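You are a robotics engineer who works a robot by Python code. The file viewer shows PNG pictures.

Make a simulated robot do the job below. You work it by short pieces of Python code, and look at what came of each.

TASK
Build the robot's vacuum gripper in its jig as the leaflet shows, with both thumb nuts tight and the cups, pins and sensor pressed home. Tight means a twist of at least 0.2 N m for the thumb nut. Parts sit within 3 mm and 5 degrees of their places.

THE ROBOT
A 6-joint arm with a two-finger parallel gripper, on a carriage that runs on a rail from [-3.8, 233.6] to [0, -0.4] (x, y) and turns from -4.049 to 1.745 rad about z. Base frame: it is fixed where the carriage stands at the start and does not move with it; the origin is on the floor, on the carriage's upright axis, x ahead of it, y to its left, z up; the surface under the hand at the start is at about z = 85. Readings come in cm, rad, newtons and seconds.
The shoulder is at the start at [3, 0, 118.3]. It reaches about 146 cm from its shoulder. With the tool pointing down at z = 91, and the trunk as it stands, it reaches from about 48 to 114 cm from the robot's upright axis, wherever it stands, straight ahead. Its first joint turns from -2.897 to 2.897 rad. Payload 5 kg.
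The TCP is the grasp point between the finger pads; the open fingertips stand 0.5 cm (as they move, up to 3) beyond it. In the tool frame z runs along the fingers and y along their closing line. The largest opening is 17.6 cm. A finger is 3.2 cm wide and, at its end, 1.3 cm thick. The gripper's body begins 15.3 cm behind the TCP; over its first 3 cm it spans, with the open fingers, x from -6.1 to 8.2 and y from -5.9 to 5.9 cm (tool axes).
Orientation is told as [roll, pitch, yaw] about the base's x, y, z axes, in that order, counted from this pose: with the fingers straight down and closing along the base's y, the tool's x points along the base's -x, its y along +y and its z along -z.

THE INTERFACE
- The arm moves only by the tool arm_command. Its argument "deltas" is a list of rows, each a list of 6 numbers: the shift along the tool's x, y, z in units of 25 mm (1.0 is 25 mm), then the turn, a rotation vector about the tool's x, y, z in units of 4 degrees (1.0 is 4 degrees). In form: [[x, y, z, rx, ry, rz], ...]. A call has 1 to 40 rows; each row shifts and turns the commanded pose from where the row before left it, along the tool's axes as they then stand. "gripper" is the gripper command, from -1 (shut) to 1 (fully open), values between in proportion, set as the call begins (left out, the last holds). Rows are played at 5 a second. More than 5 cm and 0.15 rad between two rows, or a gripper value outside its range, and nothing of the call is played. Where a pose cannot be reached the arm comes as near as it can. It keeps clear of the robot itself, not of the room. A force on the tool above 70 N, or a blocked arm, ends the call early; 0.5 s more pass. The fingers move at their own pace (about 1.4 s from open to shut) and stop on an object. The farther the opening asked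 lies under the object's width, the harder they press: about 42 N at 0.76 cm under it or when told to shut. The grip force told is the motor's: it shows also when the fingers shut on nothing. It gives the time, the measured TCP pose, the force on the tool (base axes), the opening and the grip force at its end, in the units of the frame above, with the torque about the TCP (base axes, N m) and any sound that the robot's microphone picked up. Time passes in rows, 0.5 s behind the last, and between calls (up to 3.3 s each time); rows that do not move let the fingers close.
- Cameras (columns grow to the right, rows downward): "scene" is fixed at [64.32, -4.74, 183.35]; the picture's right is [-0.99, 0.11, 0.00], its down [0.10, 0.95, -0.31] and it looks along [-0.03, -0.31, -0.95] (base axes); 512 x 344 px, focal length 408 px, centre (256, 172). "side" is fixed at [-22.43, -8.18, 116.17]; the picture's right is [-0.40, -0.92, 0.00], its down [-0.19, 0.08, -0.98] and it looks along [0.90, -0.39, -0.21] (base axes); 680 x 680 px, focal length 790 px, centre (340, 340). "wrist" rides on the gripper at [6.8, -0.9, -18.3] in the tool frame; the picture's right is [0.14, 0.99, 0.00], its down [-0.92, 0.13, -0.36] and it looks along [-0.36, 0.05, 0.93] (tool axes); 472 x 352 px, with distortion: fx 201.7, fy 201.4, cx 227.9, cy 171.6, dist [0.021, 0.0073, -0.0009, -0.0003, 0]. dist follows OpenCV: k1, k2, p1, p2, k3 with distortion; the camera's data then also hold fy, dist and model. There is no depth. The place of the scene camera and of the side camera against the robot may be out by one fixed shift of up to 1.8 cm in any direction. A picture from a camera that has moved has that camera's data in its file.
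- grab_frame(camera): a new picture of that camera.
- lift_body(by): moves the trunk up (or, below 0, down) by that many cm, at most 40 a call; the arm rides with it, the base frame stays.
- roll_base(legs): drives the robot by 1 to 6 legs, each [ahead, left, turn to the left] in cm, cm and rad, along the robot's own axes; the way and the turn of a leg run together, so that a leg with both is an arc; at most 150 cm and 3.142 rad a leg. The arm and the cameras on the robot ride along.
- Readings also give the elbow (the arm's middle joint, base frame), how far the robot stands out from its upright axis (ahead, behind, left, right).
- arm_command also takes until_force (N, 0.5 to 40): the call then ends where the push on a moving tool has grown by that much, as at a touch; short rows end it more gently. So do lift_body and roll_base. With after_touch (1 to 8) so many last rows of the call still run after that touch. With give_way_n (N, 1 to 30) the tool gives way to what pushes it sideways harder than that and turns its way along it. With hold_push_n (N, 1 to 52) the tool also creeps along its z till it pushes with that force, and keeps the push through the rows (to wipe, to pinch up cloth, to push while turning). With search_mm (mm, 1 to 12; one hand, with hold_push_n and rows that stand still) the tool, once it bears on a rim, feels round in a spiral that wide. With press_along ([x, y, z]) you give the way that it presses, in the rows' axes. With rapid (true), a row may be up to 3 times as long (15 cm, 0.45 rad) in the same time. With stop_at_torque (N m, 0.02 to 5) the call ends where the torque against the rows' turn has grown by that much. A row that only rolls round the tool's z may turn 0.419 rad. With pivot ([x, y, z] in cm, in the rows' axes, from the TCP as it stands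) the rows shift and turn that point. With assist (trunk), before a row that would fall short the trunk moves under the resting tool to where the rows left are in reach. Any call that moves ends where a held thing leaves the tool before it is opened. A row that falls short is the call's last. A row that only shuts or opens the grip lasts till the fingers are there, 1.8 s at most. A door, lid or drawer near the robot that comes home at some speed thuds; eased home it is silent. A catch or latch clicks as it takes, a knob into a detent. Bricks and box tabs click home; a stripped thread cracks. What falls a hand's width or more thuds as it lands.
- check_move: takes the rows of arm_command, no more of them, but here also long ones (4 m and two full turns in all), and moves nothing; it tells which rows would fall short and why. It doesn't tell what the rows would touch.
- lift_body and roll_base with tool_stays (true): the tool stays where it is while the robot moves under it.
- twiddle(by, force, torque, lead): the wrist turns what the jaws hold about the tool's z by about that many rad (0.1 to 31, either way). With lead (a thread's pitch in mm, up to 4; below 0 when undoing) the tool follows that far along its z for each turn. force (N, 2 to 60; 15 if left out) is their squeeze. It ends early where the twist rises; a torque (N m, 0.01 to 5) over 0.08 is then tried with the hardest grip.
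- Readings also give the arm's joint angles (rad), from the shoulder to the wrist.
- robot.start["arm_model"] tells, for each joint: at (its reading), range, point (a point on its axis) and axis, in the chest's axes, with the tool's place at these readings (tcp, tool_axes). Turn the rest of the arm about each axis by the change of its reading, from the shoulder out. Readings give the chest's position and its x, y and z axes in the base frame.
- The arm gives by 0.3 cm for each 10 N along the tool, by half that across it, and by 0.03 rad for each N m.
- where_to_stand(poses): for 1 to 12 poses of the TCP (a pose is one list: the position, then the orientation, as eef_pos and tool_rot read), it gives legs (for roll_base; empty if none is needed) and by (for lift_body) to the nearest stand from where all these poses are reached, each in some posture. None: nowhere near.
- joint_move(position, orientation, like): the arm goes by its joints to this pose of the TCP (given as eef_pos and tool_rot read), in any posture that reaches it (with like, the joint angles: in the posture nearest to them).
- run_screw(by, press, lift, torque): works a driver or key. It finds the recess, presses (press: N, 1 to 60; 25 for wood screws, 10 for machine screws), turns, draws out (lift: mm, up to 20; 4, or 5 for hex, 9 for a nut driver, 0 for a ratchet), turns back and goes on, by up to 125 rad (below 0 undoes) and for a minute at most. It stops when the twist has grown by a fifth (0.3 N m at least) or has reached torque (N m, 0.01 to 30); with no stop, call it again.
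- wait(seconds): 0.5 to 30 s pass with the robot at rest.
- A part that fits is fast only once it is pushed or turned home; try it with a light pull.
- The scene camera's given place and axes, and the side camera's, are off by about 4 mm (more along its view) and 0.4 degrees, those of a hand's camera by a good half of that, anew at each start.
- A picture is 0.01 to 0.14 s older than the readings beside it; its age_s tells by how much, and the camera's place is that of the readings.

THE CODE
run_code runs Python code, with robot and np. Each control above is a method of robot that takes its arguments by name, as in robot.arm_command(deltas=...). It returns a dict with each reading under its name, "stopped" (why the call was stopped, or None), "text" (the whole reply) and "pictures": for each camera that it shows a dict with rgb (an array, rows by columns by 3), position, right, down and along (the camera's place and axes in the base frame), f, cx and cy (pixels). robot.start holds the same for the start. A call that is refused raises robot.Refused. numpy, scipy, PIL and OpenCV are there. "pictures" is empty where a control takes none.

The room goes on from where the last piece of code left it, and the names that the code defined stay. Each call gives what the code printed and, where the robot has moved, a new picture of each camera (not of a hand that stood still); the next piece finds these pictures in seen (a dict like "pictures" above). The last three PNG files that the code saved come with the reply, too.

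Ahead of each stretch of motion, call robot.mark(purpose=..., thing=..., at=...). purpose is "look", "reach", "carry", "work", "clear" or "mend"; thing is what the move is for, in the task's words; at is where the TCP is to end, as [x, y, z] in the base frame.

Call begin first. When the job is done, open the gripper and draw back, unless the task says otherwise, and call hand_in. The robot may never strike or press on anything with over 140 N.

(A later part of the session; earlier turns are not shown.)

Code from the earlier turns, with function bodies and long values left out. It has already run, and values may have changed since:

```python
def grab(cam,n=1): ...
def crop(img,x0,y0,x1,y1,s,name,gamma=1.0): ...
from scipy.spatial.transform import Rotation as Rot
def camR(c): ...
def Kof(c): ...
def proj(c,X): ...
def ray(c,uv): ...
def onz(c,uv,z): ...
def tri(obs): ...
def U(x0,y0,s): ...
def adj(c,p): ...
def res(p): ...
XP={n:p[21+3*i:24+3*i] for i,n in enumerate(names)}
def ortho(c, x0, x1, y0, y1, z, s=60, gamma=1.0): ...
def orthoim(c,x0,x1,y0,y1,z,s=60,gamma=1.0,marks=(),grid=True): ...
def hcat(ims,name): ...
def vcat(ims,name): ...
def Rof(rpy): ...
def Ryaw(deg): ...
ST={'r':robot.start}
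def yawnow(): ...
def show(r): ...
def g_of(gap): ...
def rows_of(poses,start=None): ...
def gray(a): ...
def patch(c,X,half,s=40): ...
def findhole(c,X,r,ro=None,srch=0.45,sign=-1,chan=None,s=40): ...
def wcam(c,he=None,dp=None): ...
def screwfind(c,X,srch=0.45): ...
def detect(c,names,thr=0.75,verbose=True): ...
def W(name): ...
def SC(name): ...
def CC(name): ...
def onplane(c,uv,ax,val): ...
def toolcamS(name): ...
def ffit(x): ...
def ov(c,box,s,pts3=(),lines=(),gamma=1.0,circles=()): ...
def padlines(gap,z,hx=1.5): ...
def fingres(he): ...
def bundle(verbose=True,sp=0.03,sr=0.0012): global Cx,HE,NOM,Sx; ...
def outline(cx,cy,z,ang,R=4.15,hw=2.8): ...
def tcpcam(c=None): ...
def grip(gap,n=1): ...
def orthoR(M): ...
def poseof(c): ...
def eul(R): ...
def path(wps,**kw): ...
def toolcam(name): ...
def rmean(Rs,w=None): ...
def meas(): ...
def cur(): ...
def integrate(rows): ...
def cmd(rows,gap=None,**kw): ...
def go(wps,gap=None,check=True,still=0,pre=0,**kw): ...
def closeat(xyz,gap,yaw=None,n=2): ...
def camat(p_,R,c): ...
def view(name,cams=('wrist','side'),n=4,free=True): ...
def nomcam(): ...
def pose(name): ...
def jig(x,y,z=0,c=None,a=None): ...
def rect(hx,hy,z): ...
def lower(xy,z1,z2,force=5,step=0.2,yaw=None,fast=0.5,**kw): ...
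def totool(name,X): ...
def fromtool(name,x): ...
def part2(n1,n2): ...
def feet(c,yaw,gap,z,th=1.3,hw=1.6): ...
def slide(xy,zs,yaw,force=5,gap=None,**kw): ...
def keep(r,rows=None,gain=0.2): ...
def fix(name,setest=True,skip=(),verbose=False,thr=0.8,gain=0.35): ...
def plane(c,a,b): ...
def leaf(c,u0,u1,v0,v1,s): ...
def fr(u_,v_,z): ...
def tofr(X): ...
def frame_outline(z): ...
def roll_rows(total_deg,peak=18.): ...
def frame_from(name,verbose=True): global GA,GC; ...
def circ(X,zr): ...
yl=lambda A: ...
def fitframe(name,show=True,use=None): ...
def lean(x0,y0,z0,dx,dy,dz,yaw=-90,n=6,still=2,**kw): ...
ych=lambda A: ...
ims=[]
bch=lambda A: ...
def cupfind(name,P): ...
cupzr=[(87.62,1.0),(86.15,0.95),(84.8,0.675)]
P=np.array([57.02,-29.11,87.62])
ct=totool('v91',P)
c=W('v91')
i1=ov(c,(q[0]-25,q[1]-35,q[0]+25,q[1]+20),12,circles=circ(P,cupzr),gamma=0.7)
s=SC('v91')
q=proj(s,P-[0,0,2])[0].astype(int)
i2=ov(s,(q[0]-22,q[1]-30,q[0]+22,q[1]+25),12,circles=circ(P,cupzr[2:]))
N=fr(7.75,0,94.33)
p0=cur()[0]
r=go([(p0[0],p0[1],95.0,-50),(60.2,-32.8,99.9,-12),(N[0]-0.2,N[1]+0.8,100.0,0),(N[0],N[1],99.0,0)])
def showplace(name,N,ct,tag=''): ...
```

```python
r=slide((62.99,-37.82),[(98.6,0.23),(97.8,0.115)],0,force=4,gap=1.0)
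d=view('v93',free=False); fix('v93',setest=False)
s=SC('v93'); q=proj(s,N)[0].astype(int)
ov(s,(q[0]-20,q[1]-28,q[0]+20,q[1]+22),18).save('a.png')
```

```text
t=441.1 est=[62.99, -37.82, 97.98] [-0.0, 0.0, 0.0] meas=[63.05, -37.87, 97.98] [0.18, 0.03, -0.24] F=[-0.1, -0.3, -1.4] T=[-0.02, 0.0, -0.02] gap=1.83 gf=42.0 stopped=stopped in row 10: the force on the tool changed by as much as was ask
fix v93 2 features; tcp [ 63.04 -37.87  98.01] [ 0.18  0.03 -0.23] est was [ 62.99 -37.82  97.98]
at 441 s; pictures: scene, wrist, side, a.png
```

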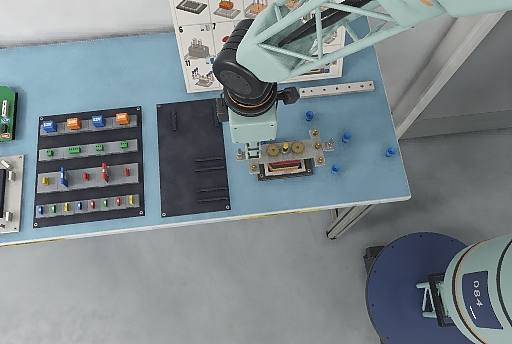

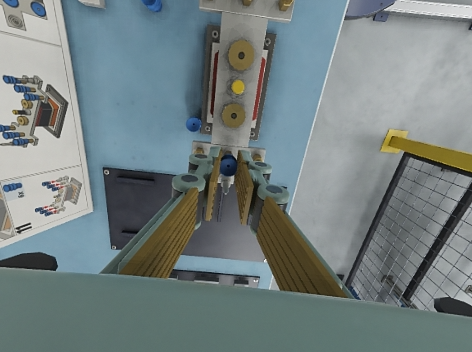

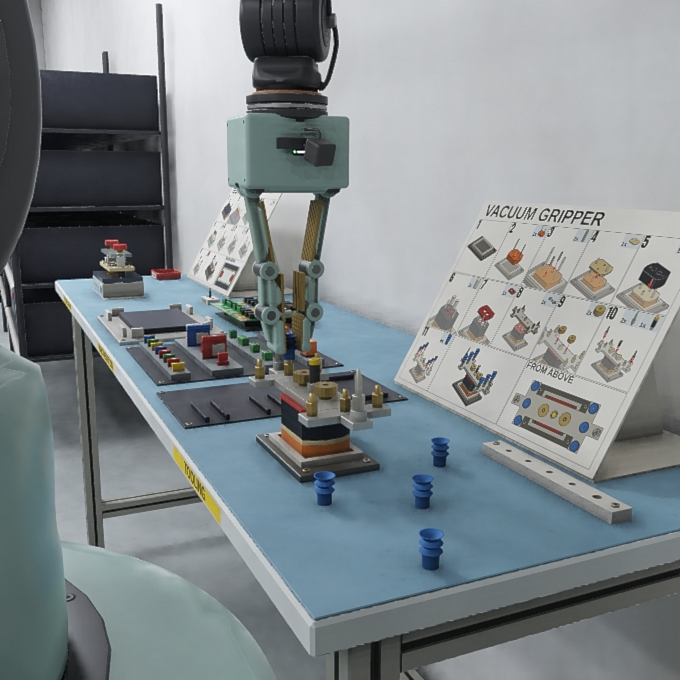

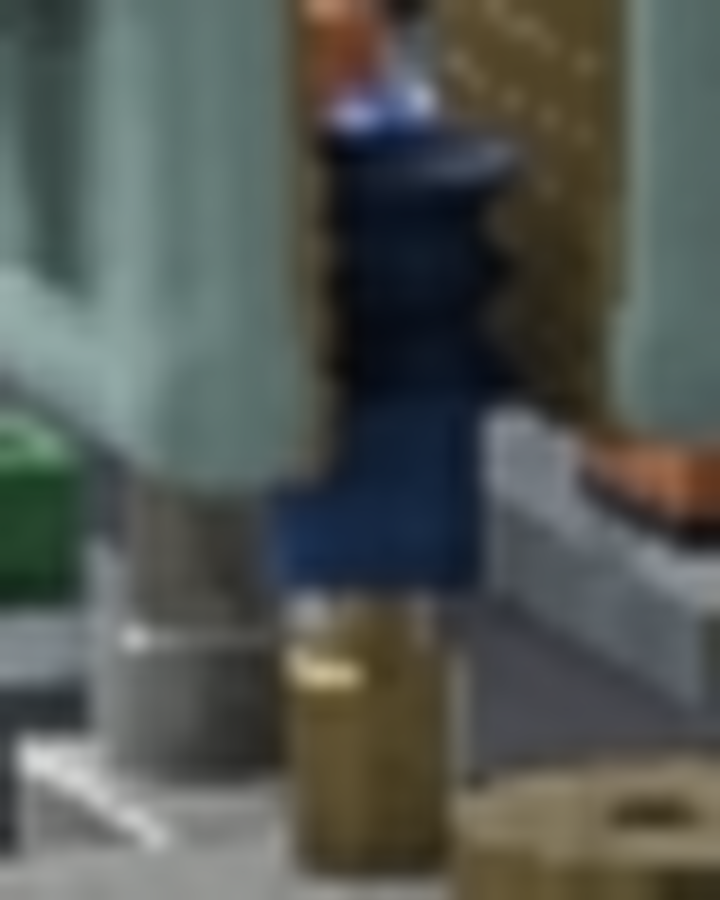

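```python
robot.mark(purpose='work',thing='first cup',at=[62.9,-37.82,97.45])
r=lean(62.99,-37.82,97.98,-0.24,0,-0.98,yaw=0,n=7)
d=view('v94',free=False); fix('v94',setest=False)
hcat([ov(SC(n),(q[0]-20,q[1]-28,q[0]+20,q[1]+22),16) for n in('v93','v94')],'a.png')
vcat([ov(SC(n),(240,345,400,485),5) for n in('v93','v94')],'b.png')
```

```text
t=443.0 est=[62.75, -37.82, 97.0] [0.0, 0.0, -0.0] meas=[62.98, -37.96, 97.46] [0.22, -0.42, -0.15] F=[4.8, 2.4, 9.3] T=[0.07, -0.13, -0.01] gap=1.83 gf=41.0 stopped=None
     {'mean force': [4.09, 2.13, 8.98], 'heard': 'snap'}
fix v94 3 features; tcp [ 62.99 -37.91  97.48] [ 0.25 -0.42 -0.17] est was [ 62.75 -37.82  97.  ]
at 443 s; pictures: scene, wrist, side, a.png, b.png
```

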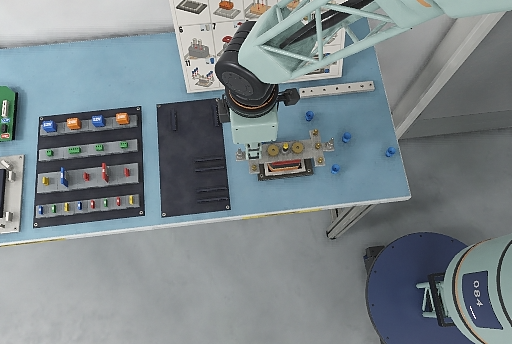

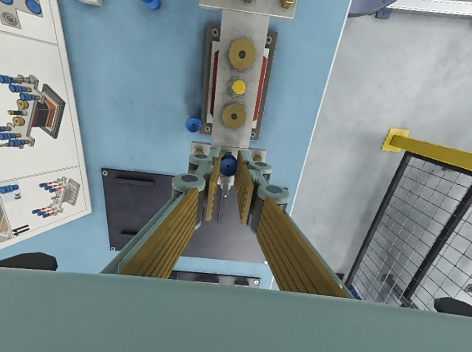

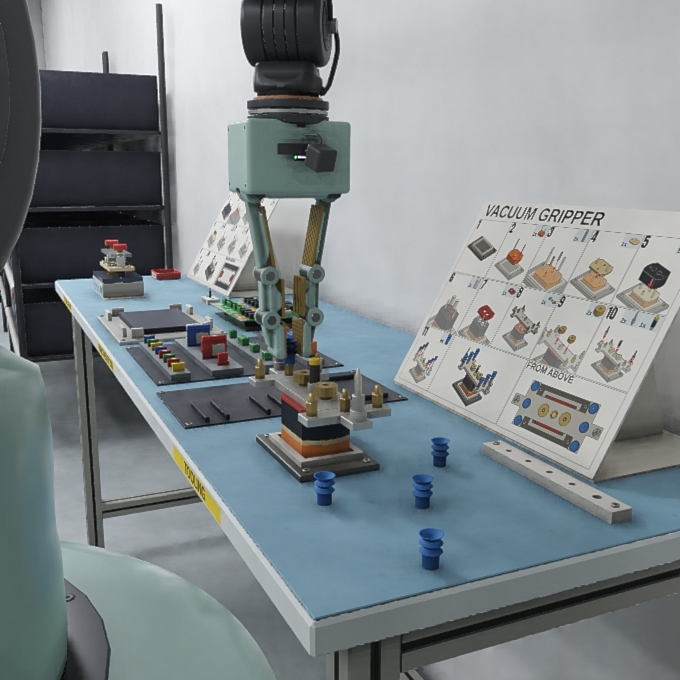

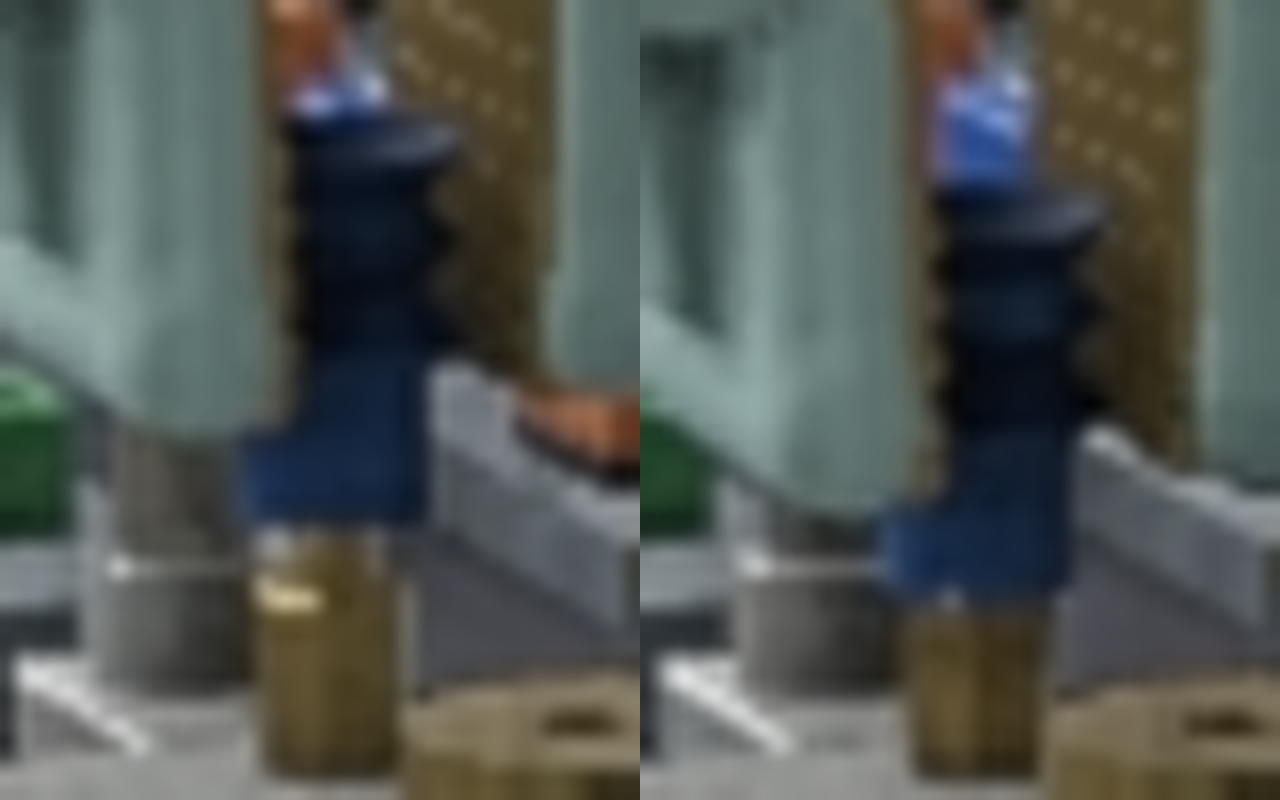

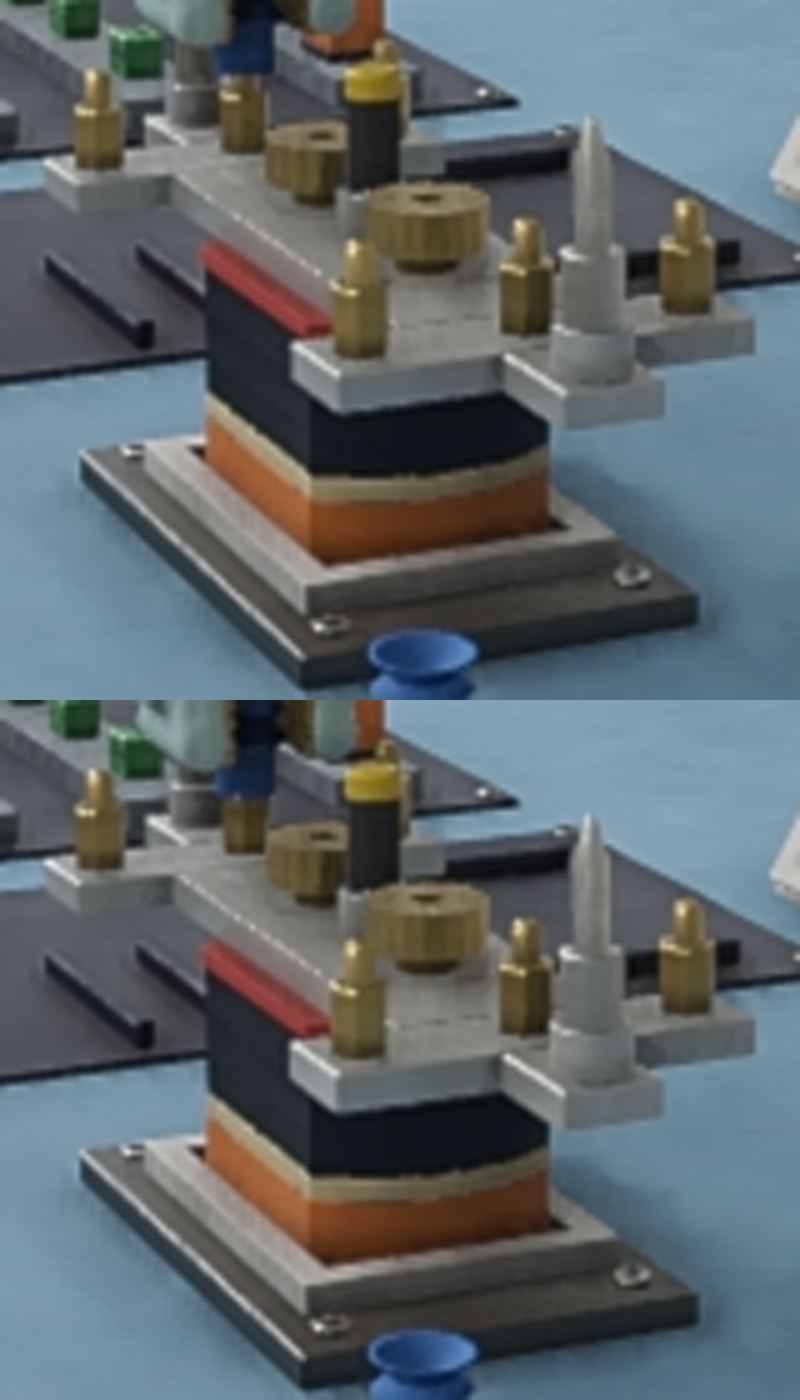

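```python
r=lean(62.75,-37.82,97.0,0.18,0.03,0.48,yaw=0,n=3,still=2)
CUPS_ON=[(7.75,0)]
def obstacles(skip=()):
    pts=[]
    def box(u0,u1,v0,v1,z0,z1,st=0.2):
        for z in np.linspace(z0,z1,max(2,int((z1-z0)/0.4)+1)):
            for u in np.linspace(u0,u1,int((u1-u0)/st)+1):
                pts.append(fr(u,v0,z)); pts.append(fr(u,v1,z))
            for v in np.linspace(v0,v1,int((v1-v0)/st)+1):
                pts.append(fr(u0,v,z)); pts.append(fr(u1,v,z))
        for u in np.linspace(u0,u1,int((u1-u0)/0.5)+1):
            for v in np.linspace(v0,v1,int((v1-v0)/0.5)+1): pts.append(fr(u,v,z1))
    def cyl(X,r_,z0,z1):
        for z in np.linspace(z0,z1,max(2,int((z1-z0)/0.3)+1)):
            for t in np.linspace(0,2*np.pi,16,endpoint=False): pts.append(np.array([X[0]+r_*np.cos(t),X[1]+r_*np.sin(t),z]))
    box(-6.6,6.6,-2.3,2.3,91.25,92.05); box(-4.2,4.2,-2.85,2.85,86,91.25)
    box(-4.95,4.95,-3.55,3.55,85.4,86.2); box(-6.45,6.45,-4.2,4.2,84.8,85.55)
    for s in(-1,1):
        a,b=sorted((s*6.6,s*8.92)); box(a,b,-4.6,4.6,91.25,92.05)
        a,b=sorted((s*8.92,s*11.75)); box(a,b,-1.15,1.15,91.25,92.05)
        X=fr(s*10.755,0,0); cyl(X,0.86,92.05,93.05); cyl(X,0.58,93.05,94.35); cyl(X,0.33,94.35,97.05)
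        cyl(fr(s*2.88,0,0),1.27,92.5,93.52)
        for v in(-3.57,0,3.57):
            X=fr(s*7.75,v,0); cyl(X,0.69,92.05,93.4); cyl(X,0.32,93.4,94.33)
    cyl(fr(0,0,0),0.66,93,95.65)
    for u,v in CUPS_ON: cyl(fr(u,v,0),0.68,93.4,94.4); cyl(fr(u,v,0),1.0,94.4,96.22)
    for nm in skip: cyl(XP[nm],1.0,84.8,87.62)
    return np.array(pts)
def clear(O,p,yaw,gap):
    T=(O-np.asarray(p))@Ryaw(yaw); x=np.abs(T[:,0]); w=np.abs(T[:,1])-gap/2; h=3.05-T[:,2]
    def bd(hw,w0,w1,h0,h1): return np.sqrt(np.maximum(x-hw,0)**2+np.maximum(np.maximum(w0-w,w-w1),0)**2+np.maximum(np.maximum(h0-h,h-h1),0)**2)
    def kn(wc,hc,r_=1.25): return np.sqrt(np.maximum(x-1.78,0)**2+np.maximum(np.hypot(w-wc,h-hc)-r_,0)**2)
    D=np.minimum.reduce([bd(1.6,0,1.3,0,4.2),bd(0.9,0,2.0,1.5,4.2),kn(1.35,4.2),bd(1.6,0,1.6,4.2,8.9),bd(1.0,0,2.5,4.2,8.9),kn(1.7,8.9),bd(1.6,0.3,3.3,8.9,18)])
    i=np.argmin(D); return D[i],O[i],h[i]
O=obstacles()
for nm,yaws in(('cupA',(-75,-90,-97,-105,-112,-120)),('cupC',(-20,-30,-37,-45,-55,-70))):
    P=XP[nm]
    for yaw in yaws:
        out=[]
        for off in(0,0.5,0.8,1.0,1.2):
            ax=Ryaw(yaw)[:,0]; sg=-1 if nm=='cupA' else 1
            p=np.r_[P[:2]+sg*off*ax[:2],88.8]
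            a=clear(O,p,yaw,2.7)[0]; b=min(clear(O,p+[0,0,dz],yaw,2.7)[0] for dz in np.arange(0,11,0.5)); c_=min(clear(O,p+[0,0,dz],yaw,1.85)[0] for dz in np.arange(0,11,0.5))
            out.append(f'{off}:{a:.2f}/{b:.2f}/{c_:.2f}')
        print(nm,yaw,*out)
```

```text
t=444.1 est=[62.95, -37.8, 97.48] [0.04, -0.0, -0.05] meas=[63.01, -37.86, 97.5] [0.21, -0.01, -0.24] F=[-0.5, -0.4, -2.0] T=[-0.07, 0.05, -0.03] gap=1.83 gf=41.7 stopped=None
     {'mean force': [0.26, 0.21, -2.98]}
cupA -75 0:0.00/0.00/0.00 0.5:0.00/0.00/0.00 0.8:0.00/0.00/0.00 1.0:0.00/0.00/0.00 1.2:0.00/0.00/0.00
cupA -90 0:0.00/0.00/0.00 0.5:0.00/0.00/0.00 0.8:0.00/0.00/0.00 1.0:0.05/0.00/0.00 1.2:0.14/0.11/0.11
cupA -97 0:0.00/0.00/0.00 0.5:0.00/0.00/0.00 0.8:0.07/0.00/0.00 1.0:0.22/0.11/0.06 1.2:0.36/0.29/0.26
cupA -105 0:0.00/0.00/0.00 0.5:0.00/0.00/0.00 0.8:0.20/0.13/0.01 1.0:0.20/0.20/0.20 1.2:0.20/0.20/0.21
cupA -112 0:0.00/0.00/0.00 0.5:0.00/0.00/0.00 0.8:0.00/0.00/0.11 1.0:0.12/0.12/0.20 1.2:0.20/0.20/0.20
cupA -120 0:0.00/0.00/0.00 0.5:0.00/0.00/0.00 0.8:0.00/0.00/0.00 1.0:0.00/0.00/0.00 1.2:0.00/0.00/0.10
cupC -20 0:0.05/0.00/0.00 0.5:0.39/0.39/0.39 0.8:0.69/0.69/0.69 1.0:0.89/0.89/0.89 1.2:1.09/1.09/1.09
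cupC -30 0:0.34/0.33/0.33 0.5:0.83/0.83/0.83 0.8:1.13/1.13/1.13 1.0:1.33/1.33/1.33 1.2:1.53/1.53/1.53
cupC -37 0:0.63/0.60/0.60 0.5:1.11/1.10/1.10 0.8:1.41/1.40/1.40 1.0:1.61/1.60/1.60 1.2:1.81/1.80/1.80
cupC -45 0:0.34/0.33/0.33 0.5:0.84/0.83/0.83 0.8:1.14/1.13/1.13 1.0:1.34/1.33/1.33 1.2:1.53/1.53/1.53
cupC -55 0:0.07/0.00/0.00 0.5:0.34/0.33/0.33 0.8:0.64/0.63/0.63 1.0:0.83/0.83/0.83 1.2:1.03/1.03/1.03
cupC -70 0:0.00/0.00/0.00 0.5:0.15/0.00/0.00 0.8:0.18/0.00/0.00 1.0:0.21/0.00/0.00 1.2:0.28/0.18/0.18
at 444 s; pictures: scene, wrist, side
```

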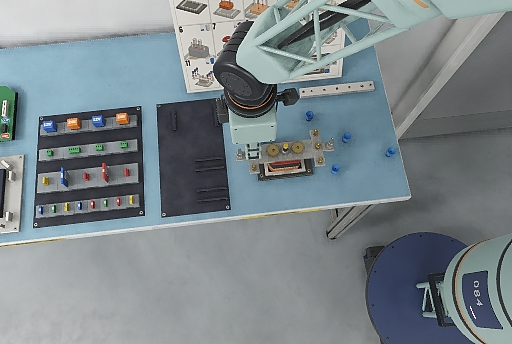

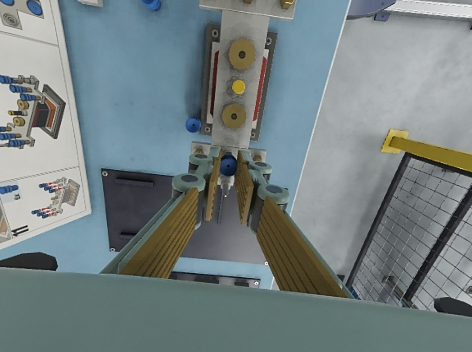

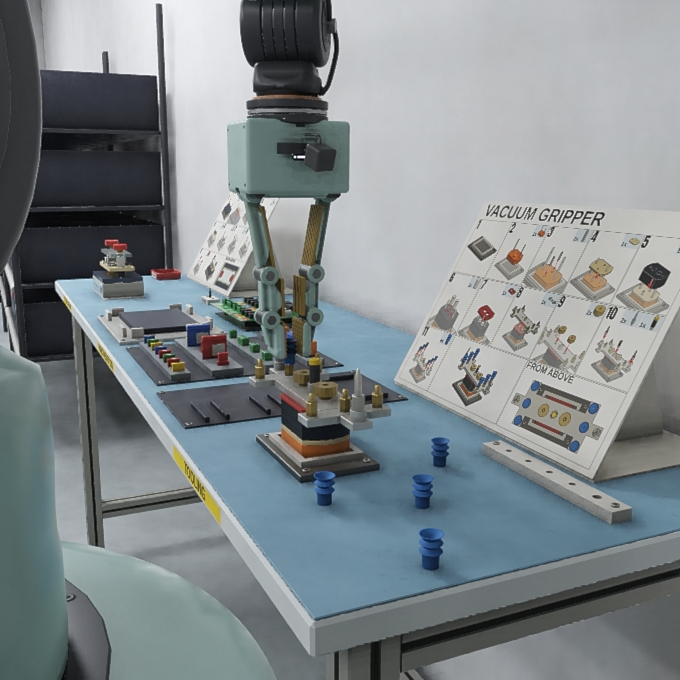

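```python
def Rt(yaw,t): return Ryaw(yaw)@Rot.from_rotvec([0,np.radians(t),0]).as_matrix()
def clearR(O,p,R,gap):
    T=(O-np.asarray(p))@R; x=np.abs(T[:,0]); w=np.abs(T[:,1])-gap/2; h=3.05-T[:,2]
    def bd(hw,w0,w1,h0,h1): return np.sqrt(np.maximum(x-hw,0)**2+np.maximum(np.maximum(w0-w,w-w1),0)**2+np.maximum(np.maximum(h0-h,h-h1),0)**2)
    def kn(wc,hc,r_=1.25): return np.sqrt(np.maximum(x-1.78,0)**2+np.maximum(np.hypot(w-wc,h-hc)-r_,0)**2)
    D=np.minimum.reduce([bd(1.6,0,1.3,0,4.2),bd(0.9,0,2.0,1.5,4.2),kn(1.35,4.2),bd(1.6,0,1.6,4.2,8.9),bd(1.0,0,2.5,4.2,8.9),kn(1.7,8.9),bd(1.6,0.3,3.3,8.9,18)])
    i=np.argmin(D); return D[i],O[i],h[i]
P=XP['cupA']
for t in(10,15):
  for yaw in(-90,-97,-104):
    for off in(0.4,0.7):
        R=Rt(yaw,t); p=np.array([P[0],P[1],86.85])-R@np.array([off,0,1.95])
        a,X,h=clearR(O,p,R,3.0); b=min(clearR(O,p-R[:,2]*dz,R,3.0)[0] for dz in np.arange(0,11,0.5))
        print(t,yaw,off,round(a,2),tofr(X).round(1),X[2].round(1),round(h,1),'along',round(b,2))
print([ (k,tofr(XP[k]).round(2),XP[k][2].round(2)) for k in('jig_s1','jig_s2','jig_s3','jig_s4','rim_in1','rim_in2','rim_in3','rim_in4','cupA')])
c=W('v85'); q=proj(c,P)[0].astype(int)
ov(c,(q[0]-50,q[1]-50,q[0]+60,q[1]+30),9,circles=circ(P,cupzr),lines=[[fr(u,v,85.55) for u,v in((0,-4.2),(6.45,-4.2),(6.45,0))],[fr(u,v,86.2) for u,v in((0,-3.55),(4.95,-3.55),(4.95,0))]]).save('a.png')
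```

```text
10 -90 0.4 0.08 [ 7.7 -4.6 91.2] 91.2 5.3 along 0.07
10 -90 0.7 0.36 [ 2.6 -4.2 85.6] 85.6 -0.4 along 0.36
10 -97 0.4 0.0 [ 2.7 -3.5 86.2] 86.2 0.2 along 0.0
10 -97 0.7 0.3 [ 2.6 -4.2 85.6] 85.6 -0.3 along 0.3
10 -104 0.4 0.0 [ 2.9 -3.6 86.2] 86.2 0.3 along 0.0
10 -104 0.7 0.0 [ 2.9 -3.6 86.2] 86.2 0.3 along 0.0
15 -90 0.4 0.24 [ 2.5 -3.5 86.2] 86.2 0.0 along 0.24
15 -90 0.7 0.42 [ 2.6 -4.2 85.6] 85.6 -0.4 along 0.42
15 -97 0.4 0.0 [ 2.9 -3.6 86.2] 86.2 0.1 along 0.0
15 -97 0.7 0.22 [ 2.7 -3.5 86.2] 86.2 0.1 along 0.22
15 -104 0.4 0.0 [ 2.9 -3.6 86.2] 86.2 0.2 along 0.0
15 -104 0.7 0.0 [ 2.9 -3.6 86.2] 86.2 0.2 along 0.0
[('jig_s1', array([-6.03,  3.49, 85.82]), np.float64(85.82)), ('jig_s2', array([-6.06, -3.31, 85.8 ]), np.float64(85.8)), ('jig_s3', array([ 5.96,  3.46, 85.8 ]), np.float64(85.8)), ('jig_s4', array([ 5.95, -3.34, 85.8 ]), np.float64(85.8)), ('rim_in1', array([ 4.35,  2.81, 86.33]), np.float64(86.33)), ('rim_in2', array([ 4.3 , -2.69, 86.39]), np.float64(86.39)), ('rim_in3', array([-4.09, -2.7 , 86.32]), np.float64(86.32)), ('rim_in4', array([-4.04,  2.86, 86.28]), np.float64(86.28)), ('cupA', array([ 5.32, -5.26, 87.66]), np.float64(87.66))]
at 444 s; pictures: a.png
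```

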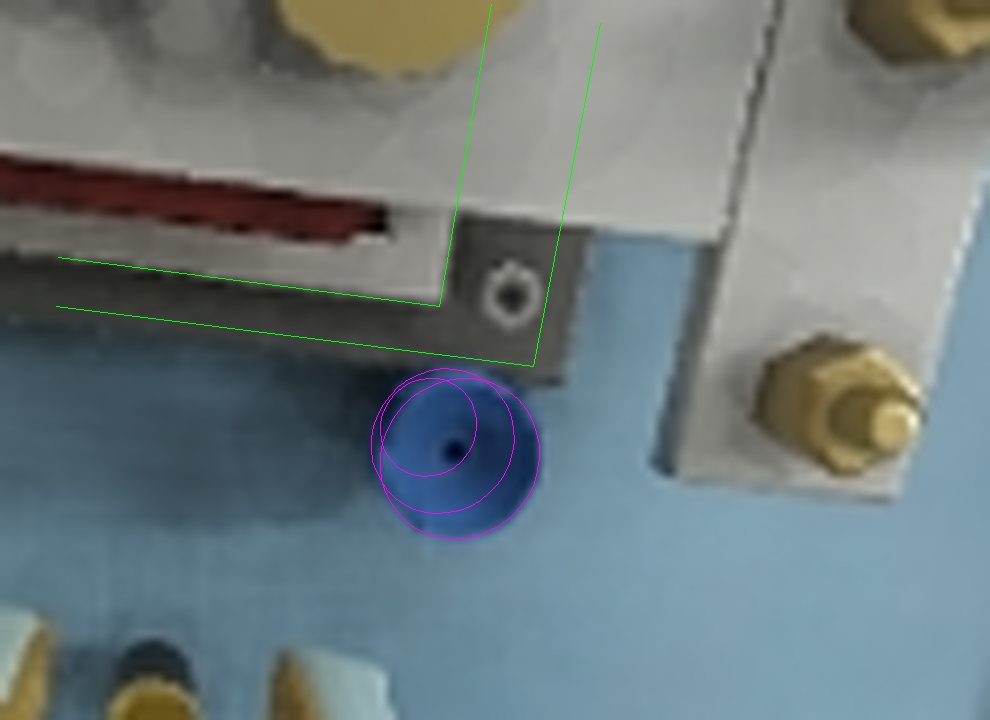

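```python
def path5(wps,v=20.,w=45.,blend=4.,acc=0.6):
    p_,R=cur(); W_=[np.r_[p_,ST['yaw'],ST.get('tilt',0.)]]+[np.array(x,float) for x in wps]
    pts_=[W_[0]]
    for i in range(1,len(W_)-1):
        a,b,c=W_[i-1],W_[i],W_[i+1]
        la=np.linalg.norm((b-a)[:3]); lc=np.linalg.norm((c-b)[:3])
        fa=min(blend/max(la,1e-6),0.5 if i>1 else 0.45); fc=min(blend/max(lc,1e-6),0.5 if i<len(W_)-2 else 0.6)
        s,e=b+(a-b)*fa,b+(c-b)*fc
        for t in np.linspace(0,1,15): pts_.append((1-t)**2*s+2*t*(1-t)*b+t*t*e)
    pts_.append(W_[-1]); Q=np.array(pts_)
    d=np.diff(Q,axis=0); tau=np.maximum(np.linalg.norm(d[:,:3],axis=1)/v,np.hypot(d[:,3],d[:,4])/w)+1e-9
    cum=np.r_[0,np.cumsum(tau)]; T0=cum[-1]
    ta=min(acc,max(np.sqrt(T0*acc),0.2)); T=max(T0+ta,2*ta); n=max(int(np.ceil(T/0.2)),2)
    tt=np.linspace(0,1,2001); f_=min(ta/T,0.5)
    vel=np.minimum(1,np.minimum(tt/f_,(1-tt)/f_)); S=np.r_[0,np.cumsum((vel[1:]+vel[:-1])/2)]; S/=S[-1]
    ev=Rot.from_matrix(R@Rt(W_[0][3],W_[0][4]).T).as_rotvec(); out=[]
    for k in range(1,n+1):
        s=np.interp(k/n,tt,S); q=np.array([np.interp(s*T0,cum,Q[:,j]) for j in range(5)])
        out.append((q[:3],Rot.from_rotvec(ev*(1-s)).as_matrix()@Rt(q[3],q[4])))
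    return out
def go5(wps,gap=None,pre=0,O=None,held=None,minc=0.2,cgap=None,dry=False,**kw):
    poses=path5(wps,**kw)
    if O is not None:
        g=cgap or gap or ST['r']['finger_gap']; cs=[]; hs=[]; prev=cur()
        for p_,R in poses:
            for f in(0.5,1):
                pp=prev[0]+(p_-prev[0])*f; RR=rmean([prev[1],R],[1-f,f])
                cs.append(clearR(O,pp,RR,g)[0])
                if held is not None:
                    top=pp+RR@held; dz=np.maximum(np.maximum(top[2]-2.82-O[:,2],O[:,2]-top[2]),0); dr=np.maximum(np.hypot(*(O[:,:2]-top[:2]).T)-1.0,0); hs.append(np.hypot(dz,dr).min())
            prev=(p_,R)
        print('clearance',np.round(cs[1::2],1).tolist(), 'min',round(min(cs),2), ('held',np.round(hs[1::2],1).tolist()) if hs else '')
        assert min(cs)>minc and (not hs or min(hs)>minc)
    rows=[[0.]*6]*pre+rows_of(poses); assert len(rows)<=40,len(rows)
    c=robot.check_move(deltas=rows)
    if 'every row is in reach' not in c['text']: print(c['text']); raise RuntimeError
    if dry: return
    r=cmd(rows,gap); ST['yaw']=float(wps[-1][3]); ST['tilt']=float(wps[-1][4]); return r
_obs=obstacles
def obstacles(skip=()):
    O=_obs(skip); ex=[fr(u,v,85.68) for u in np.arange(-6.85,6.9,0.2) for v in(-4.4,-4.1,-3.8,3.9,4.2,4.5)]+[fr(u,v,86.35) for u in np.arange(-4.9,5.0,0.2) for v in(-3.5,3.6)]
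    return np.vstack([O,ex])
O=obstacles(('cupB','cupC','cupD'))
P=np.array([60.63,-43.15,87.62]); R=Rt(-90,15); G=np.array([P[0],P[1],86.85])-R@np.array([0.75,0,2.05]); print(G,clearR(O,G,R,2.9))
p0=cur()[0]; ST['yaw']=0.; ST['tilt']=0.
robot.mark(purpose='clear',thing='first cup',at=[float(p0[0]),float(p0[1]),100.5])
robot.mark(purpose='reach',thing='second cup',at=G.round(2).tolist())
r=go5([(p0[0],p0[1],101.0,0,0),(61.6,-44.5,100.6,-55,7),(*(G-8*R[:,2]),-90,15),(*(G-2.7*R[:,2]),-90,15)],gap=2.9,pre=1,O=O,w=42)
d=view('v95',n=6); fix('v95')
cupfind('v95',P)
def feetR(p,R,gap,th=1.3,hw=1.6):
    return [np.array([[hw,s*gap/2,3.05],[-hw,s*gap/2,3.05],[-hw,s*(gap/2+th),3.05],[hw,s*(gap/2+th),3.05],[hw,s*gap/2,3.05]])@R.T+p for s in(-1,1)]
c=W('v95'); q=proj(c,P)[0].astype(int)
ov(c,(q[0]-50,q[1]-45,q[0]+50,q[1]+40),9,circles=circ(P,cupzr),lines=feetR(G,R,2.9)).save('a.png')
ov(SC('v95'),(240,325,420,485),6).save('b.png')
```

```text
[ 60.63       -44.40502341  88.63603366] (np.float64(0.3400922840865989), array([ 57.86399881, -42.34023566,  85.68      ]), np.float64(-0.33971565123325176))
clearance [0.4, 0.7, 1.3, 1.2, 1.3, 1.5, 1.6, 1.8, 2.3, 2.4, 1.9, 1.5, 1.4, 1.0, 1.0, 1.0] min 0.41 
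t=448.2 est=[60.62, -45.1, 91.31] [-0.03, 15.0, -89.96] meas=[60.58, -45.11, 91.57] [-0.16, 15.02, -89.82] F=[-0.2, -0.4, -0.2] T=[-0.01, 0.03, 0.0] gap=2.92 gf=0.0 stopped=None
fix v95 5 features; tcp [ 60.59 -45.16  91.53] [ -0.13  14.96 -89.87] est was [ 60.62 -45.1   91.31]
rim [ 60.597 -43.151  87.62 ] 0.89 hole [ 60.671 -43.147  86.9  ] 0.54
at 448 s; pictures: scene, wrist, side, a.png, b.png
```

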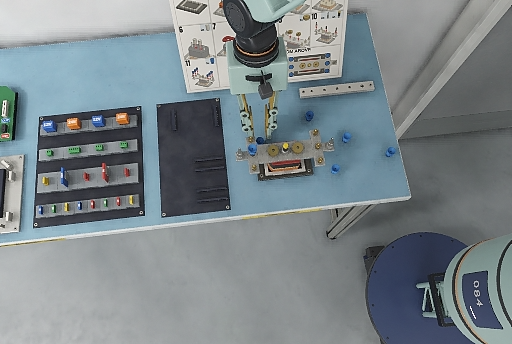

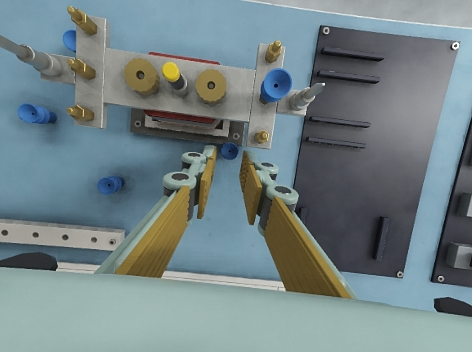

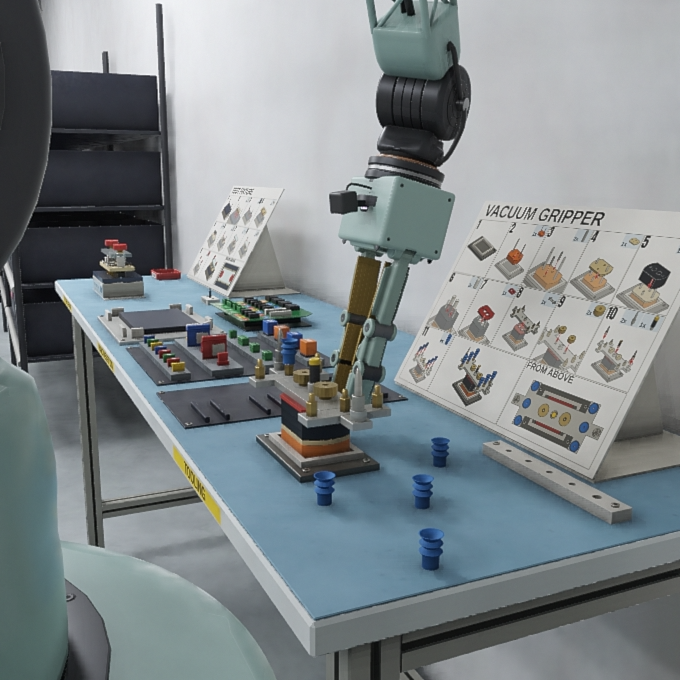

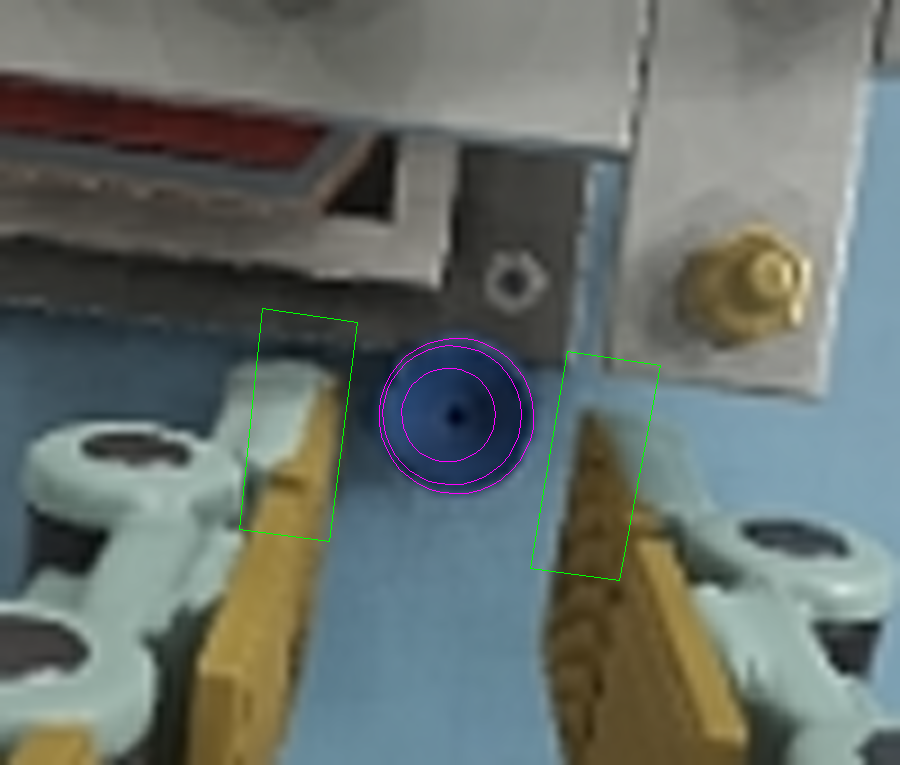

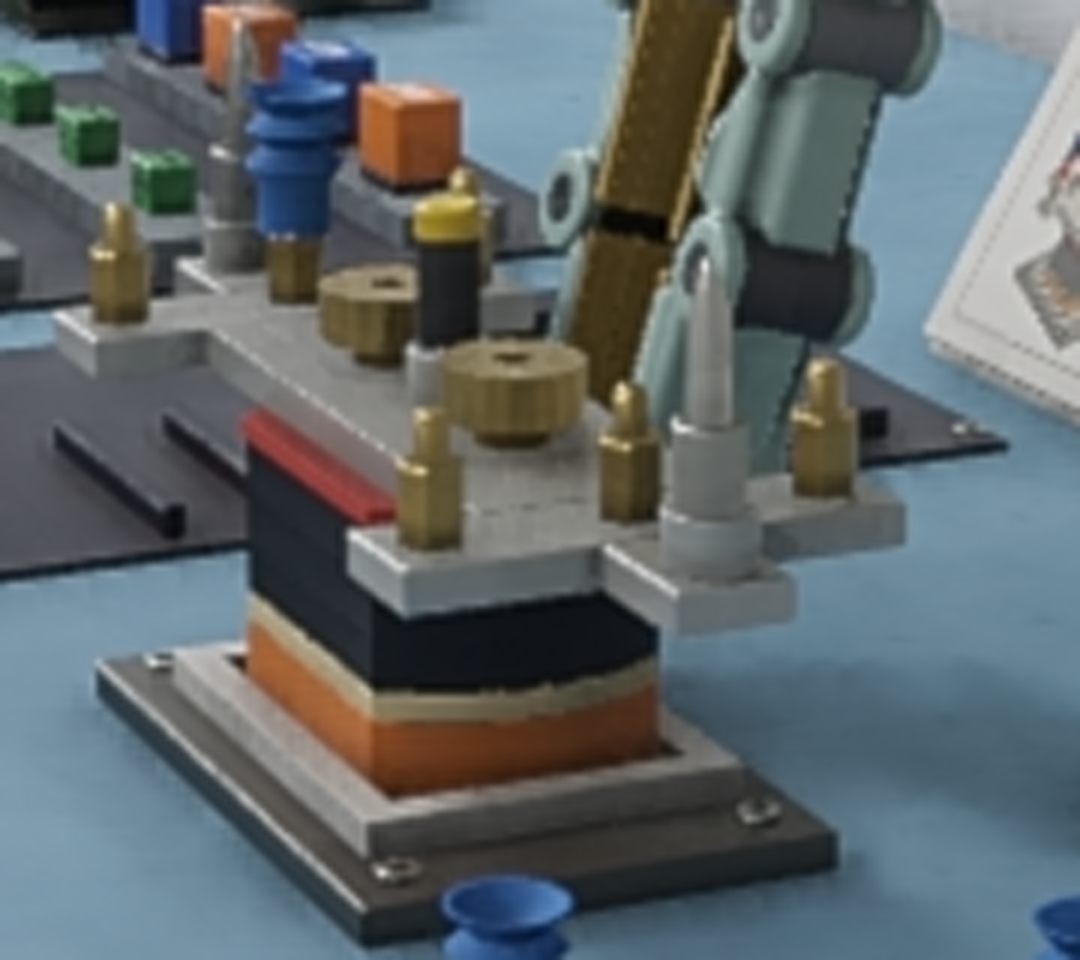

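```python
G=np.array([60.62,P[1],86.85])-R@np.array([0.75,0,2.05])
r=cmd(rows_of(path5([(*G,-90,15)])),gap=2.8,until_force=6)
assert not r['stopped']
r=closeat([G[0],G[1],None],1.0)
d=view('v96'); fix('v96')
ct=totool('v96',P); print('cup top in tool',ct); ct[1]=0
c=W('v96'); q=proj(c,P)[0].astype(int)
ov(c,(q[0]-35,q[1]-35,q[0]+35,q[1]+30),12,circles=circ(P,cupzr),gamma=0.7).save('c.png')
assert 1.6<r['finger_gap']<2.2
GC=np.array([55.2,-38.0,93.05]); GA=1.0
N=fr(7.75,-3.57,94.33); print(N)
T=N+[0,0,2.82+0.6]-R@ct
p0=cur()[0]; O=obstacles(('cupB','cupC','cupD'))
robot.mark(purpose='carry',thing='second cup',at=(T-[0,0,1.0]).round(2).tolist())
r=go5([(p0[0],p0[1]-1.6,96.0,-90,15),(p0[0]+0.5,p0[1]-1.2,T[2]+1.2,-90,15),(T[0],T[1],T[2]+1.2,-90,15),(*T,-90,15)],O=O,held=ct,minc=0.15)
d=view('v97',n=6); fix('v97')
o=fitframe('v97')
def cupcirc(name,ct):
    top=fromtool(name,ct); return [(top-[0,0,z],r_) for z,r_ in((0,1.0),(1.47,0.95),(2.82,0.675))]
def showplace(name,N,ct):
    c=W(name); q=proj(c,N)[0].astype(int); cupc=cupcirc(name,ct)
    nips=[(fr(u,v,94.33),0.25) for u in(-7.75,7.75) for v in(-3.57,0,3.57) if (u,v) not in CUPS_ON]+[(fr(u,v,92.05),0.62) for u in(-7.75,7.75) for v in(-3.57,0,3.57) if (u,v) not in CUPS_ON]+[(fr(u,v,96.22),1.0) for u,v in CUPS_ON]
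    ov(c,(q[0]-55,q[1]-55,q[0]+55,q[1]+45),9,circles=nips+cupc[:2],gamma=0.8).save('a.png')
    s=SC(name); q=proj(s,N)[0].astype(int)
    hcat([ov(s,(q[0]-20,q[1]-28,q[0]+20,q[1]+22),18,circles=[(N,0.25),(N-[0,0,0.93],0.62)]+cupc[2:]),ov(s,(q[0]-20,q[1]-28,q[0]+20,q[1]+22),18)],'b.png')
    print('cup bottom',cupc[2][0].round(2),'nipple',N.round(2),'est',cur()[0].round(2))
showplace('v97',N,ct)
```

```text
t=449.7 est=[60.62, -44.42, 88.66] [-0.06, 15.01, -89.98] meas=[60.6, -44.49, 88.75] [-0.3, 15.05, -89.88] F=[0.3, 0.3, 0.4] T=[0.03, 0.03, 0.02] gap=2.81 gf=0.0 stopped=None
t=450.9 est=[60.61, -44.42, 88.69] [-0.11, 15.02, -89.95] meas=[60.59, -44.49, 88.79] [-0.3, 15.04, -89.87] F=[0.3, 0.2, 0.6] T=[-0.01, 0.0, 0.0] gap=1.92 gf=31.6 stopped=None
     {'mean force': [-0.28, -0.32, -0.23]}
fix v96 5 features; tcp [ 60.61 -44.42  88.78] [ -0.2   15.05 -89.82] est was [ 60.61 -44.42  88.69]
cup top in tool [0.9216862  0.02557755 1.45340739]
[ 63.01112473 -41.43420012  94.33      ]
clearance [0.7, 0.8, 0.8, 2.1, 3.2, 1.9, 1.7] min 0.67 ('held', [0.0, 1.4, 1.2, 2.2, 1.8, 1.2, 0.6])
Traceback (most recent call last):
  File "code116", line 15, in <module>
    r=go5([(p0[0],p0[1]-1.6,96.0,-90,15),(p0[0]+0.5,p0[1]-1.2,T[2]+1.2,-90,15),(T[0],T[1],T[2]+1.2,-90,15),(*T,-90,15)],O=O,held=ct,minc=0.15)
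  File "code115", line 33, in go5
    assert min(cs)>minc and (not hs or min(hs)>minc)
           ^^^^^^^^^^^^^^^^^^^^^^^^^^^^^^^^^^^^^^^^^
AssertionError
at 451 s; pictures: scene, wrist, side, c.png
```

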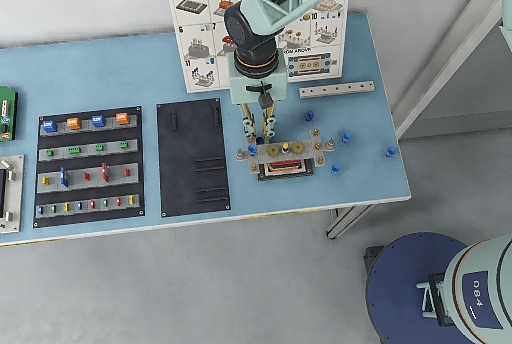

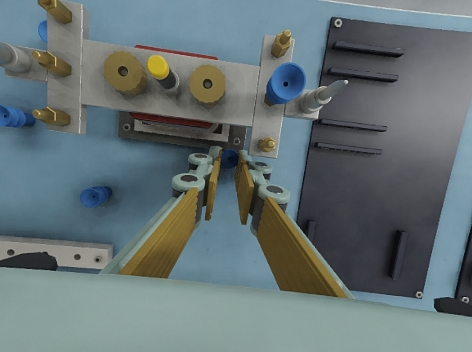

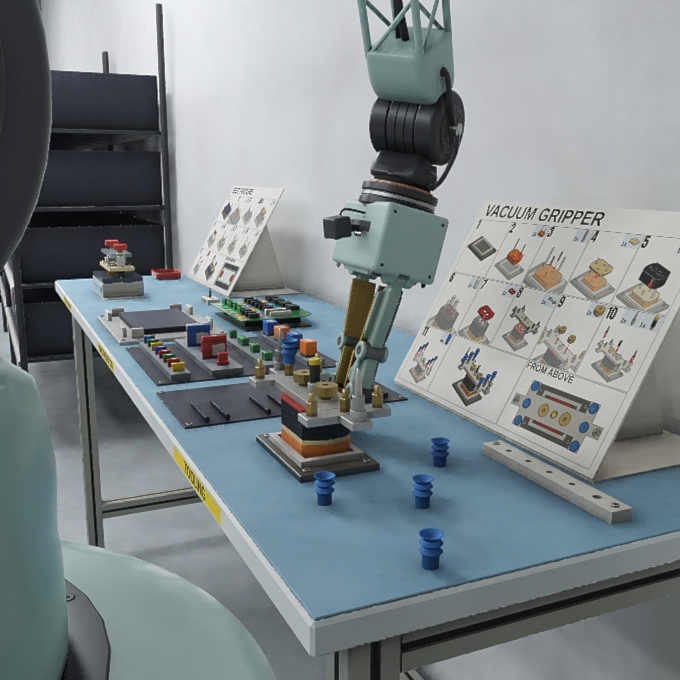

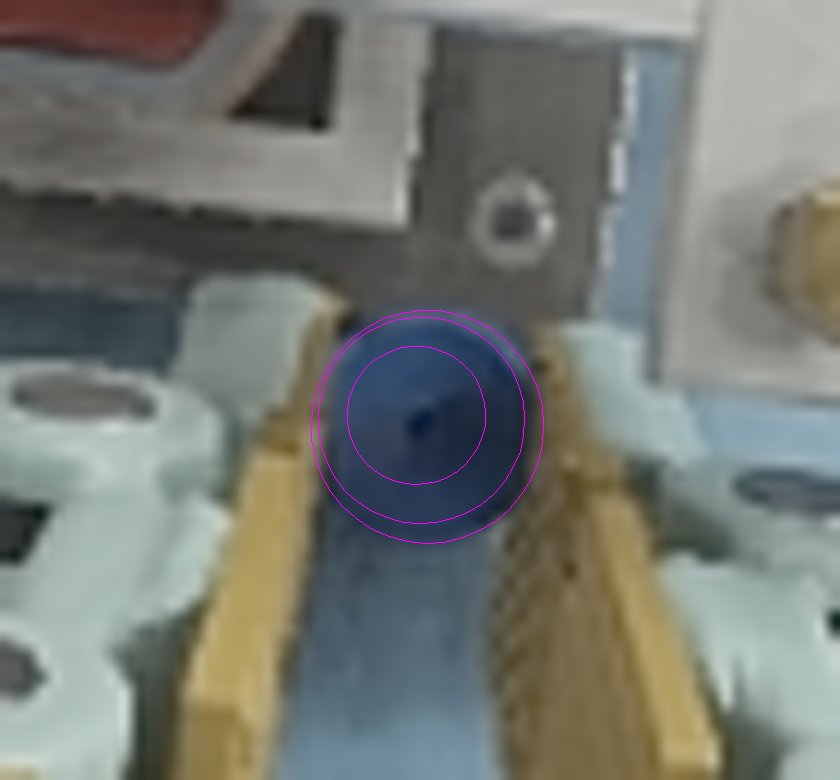

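```python
def cupcirc(name,ct):
    top=fromtool(name,ct); return [(top-[0,0,z],r_) for z,r_ in((0,1.0),(1.47,0.95),(2.82,0.675))]
def showplace(name,N,ct):
    c=W(name); q=proj(c,N)[0].astype(int); cupc=cupcirc(name,ct)
    nips=[(fr(u,v,94.33),0.25) for u in(-7.75,7.75) for v in(-3.57,0,3.57) if (u,v) not in CUPS_ON]+[(fr(u,v,92.05),0.62) for u in(-7.75,7.75) for v in(-3.57,0,3.57) if (u,v) not in CUPS_ON]+[(fr(u,v,96.22),1.0) for u,v in CUPS_ON]
    ov(c,(q[0]-55,q[1]-55,q[0]+55,q[1]+45),9,circles=nips+cupc[:2],gamma=0.8).save('a.png')
    s=SC(name); q=proj(s,N)[0].astype(int)
    hcat([ov(s,(q[0]-20,q[1]-28,q[0]+20,q[1]+22),18,circles=[(N,0.25),(N-[0,0,0.93],0.62)]+cupc[2:]),ov(s,(q[0]-20,q[1]-28,q[0]+20,q[1]+22),18)],'b.png')
    print('cup bottom',cupc[2][0].round(2),'nipple',N.round(2),'est',cur()[0].round(2))
r=go5([(p0[0],p0[1]-1.6,96.0,-90,15),(p0[0]+0.5,p0[1]-1.2,T[2]+1.2,-90,15),(T[0],T[1],T[2]+1.2,-90,15),(*T,-90,15)],O=O[O[:,2]>86.0],held=ct,minc=0.15,v=13)
d=view('v97',n=6); fix('v97')
o=fitframe('v97')
showplace('v97',N,ct)
```

```text
clearance [0.7, 0.7, 0.8, 0.9, 1.9, 3.1, 2.6, 1.8, 1.7] min 0.66 ('held', [0.8, 1.1, 1.0, 1.3, 2.0, 2.2, 1.7, 1.0, 0.6])
t=453.1 est=[63.01, -42.71, 98.89] [0.01, 15.03, -90.04] meas=[63.0, -42.72, 98.8] [0.07, 15.17, -90.21] F=[0.7, 0.4, -0.1] T=[0.02, -0.02, 0.01] gap=1.92 gf=31.7 stopped=None
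fix v97 5 features; tcp [ 63.01 -42.75  98.77] [ 6.000e-02  1.510e+01 -9.021e+01] est was [ 63.01 -42.71  98.89]
nf [ 58.121 -37.925  93.52 ] d [0.041 0.024] 0.87
nn [ 52.349 -38.006  93.52 ] d [0.028 0.044] 0.85
nfh [ 58.125 -37.915  93.52 ] d [0.046 0.035] 0.95
nnh [ 52.298 -38.001  93.52 ] d [-0.022  0.049] 0.96
n+8+4 [ 62.991 -34.281  93.   ] d [0.105 0.014] 0.86
n-8-4 [ 47.476 -41.698  93.   ] d [-0.037  0.007] 0.73
n-8+0 [ 47.268 -38.08   93.   ] d [-0.183  0.055] 0.75
cup bottom [ 63.02 -41.48  94.78] nipple [ 63.01 -41.43  94.33] est [ 63.01 -42.72  98.85]
at 453 s; pictures: scene, wrist, side, a.png, b.png
```

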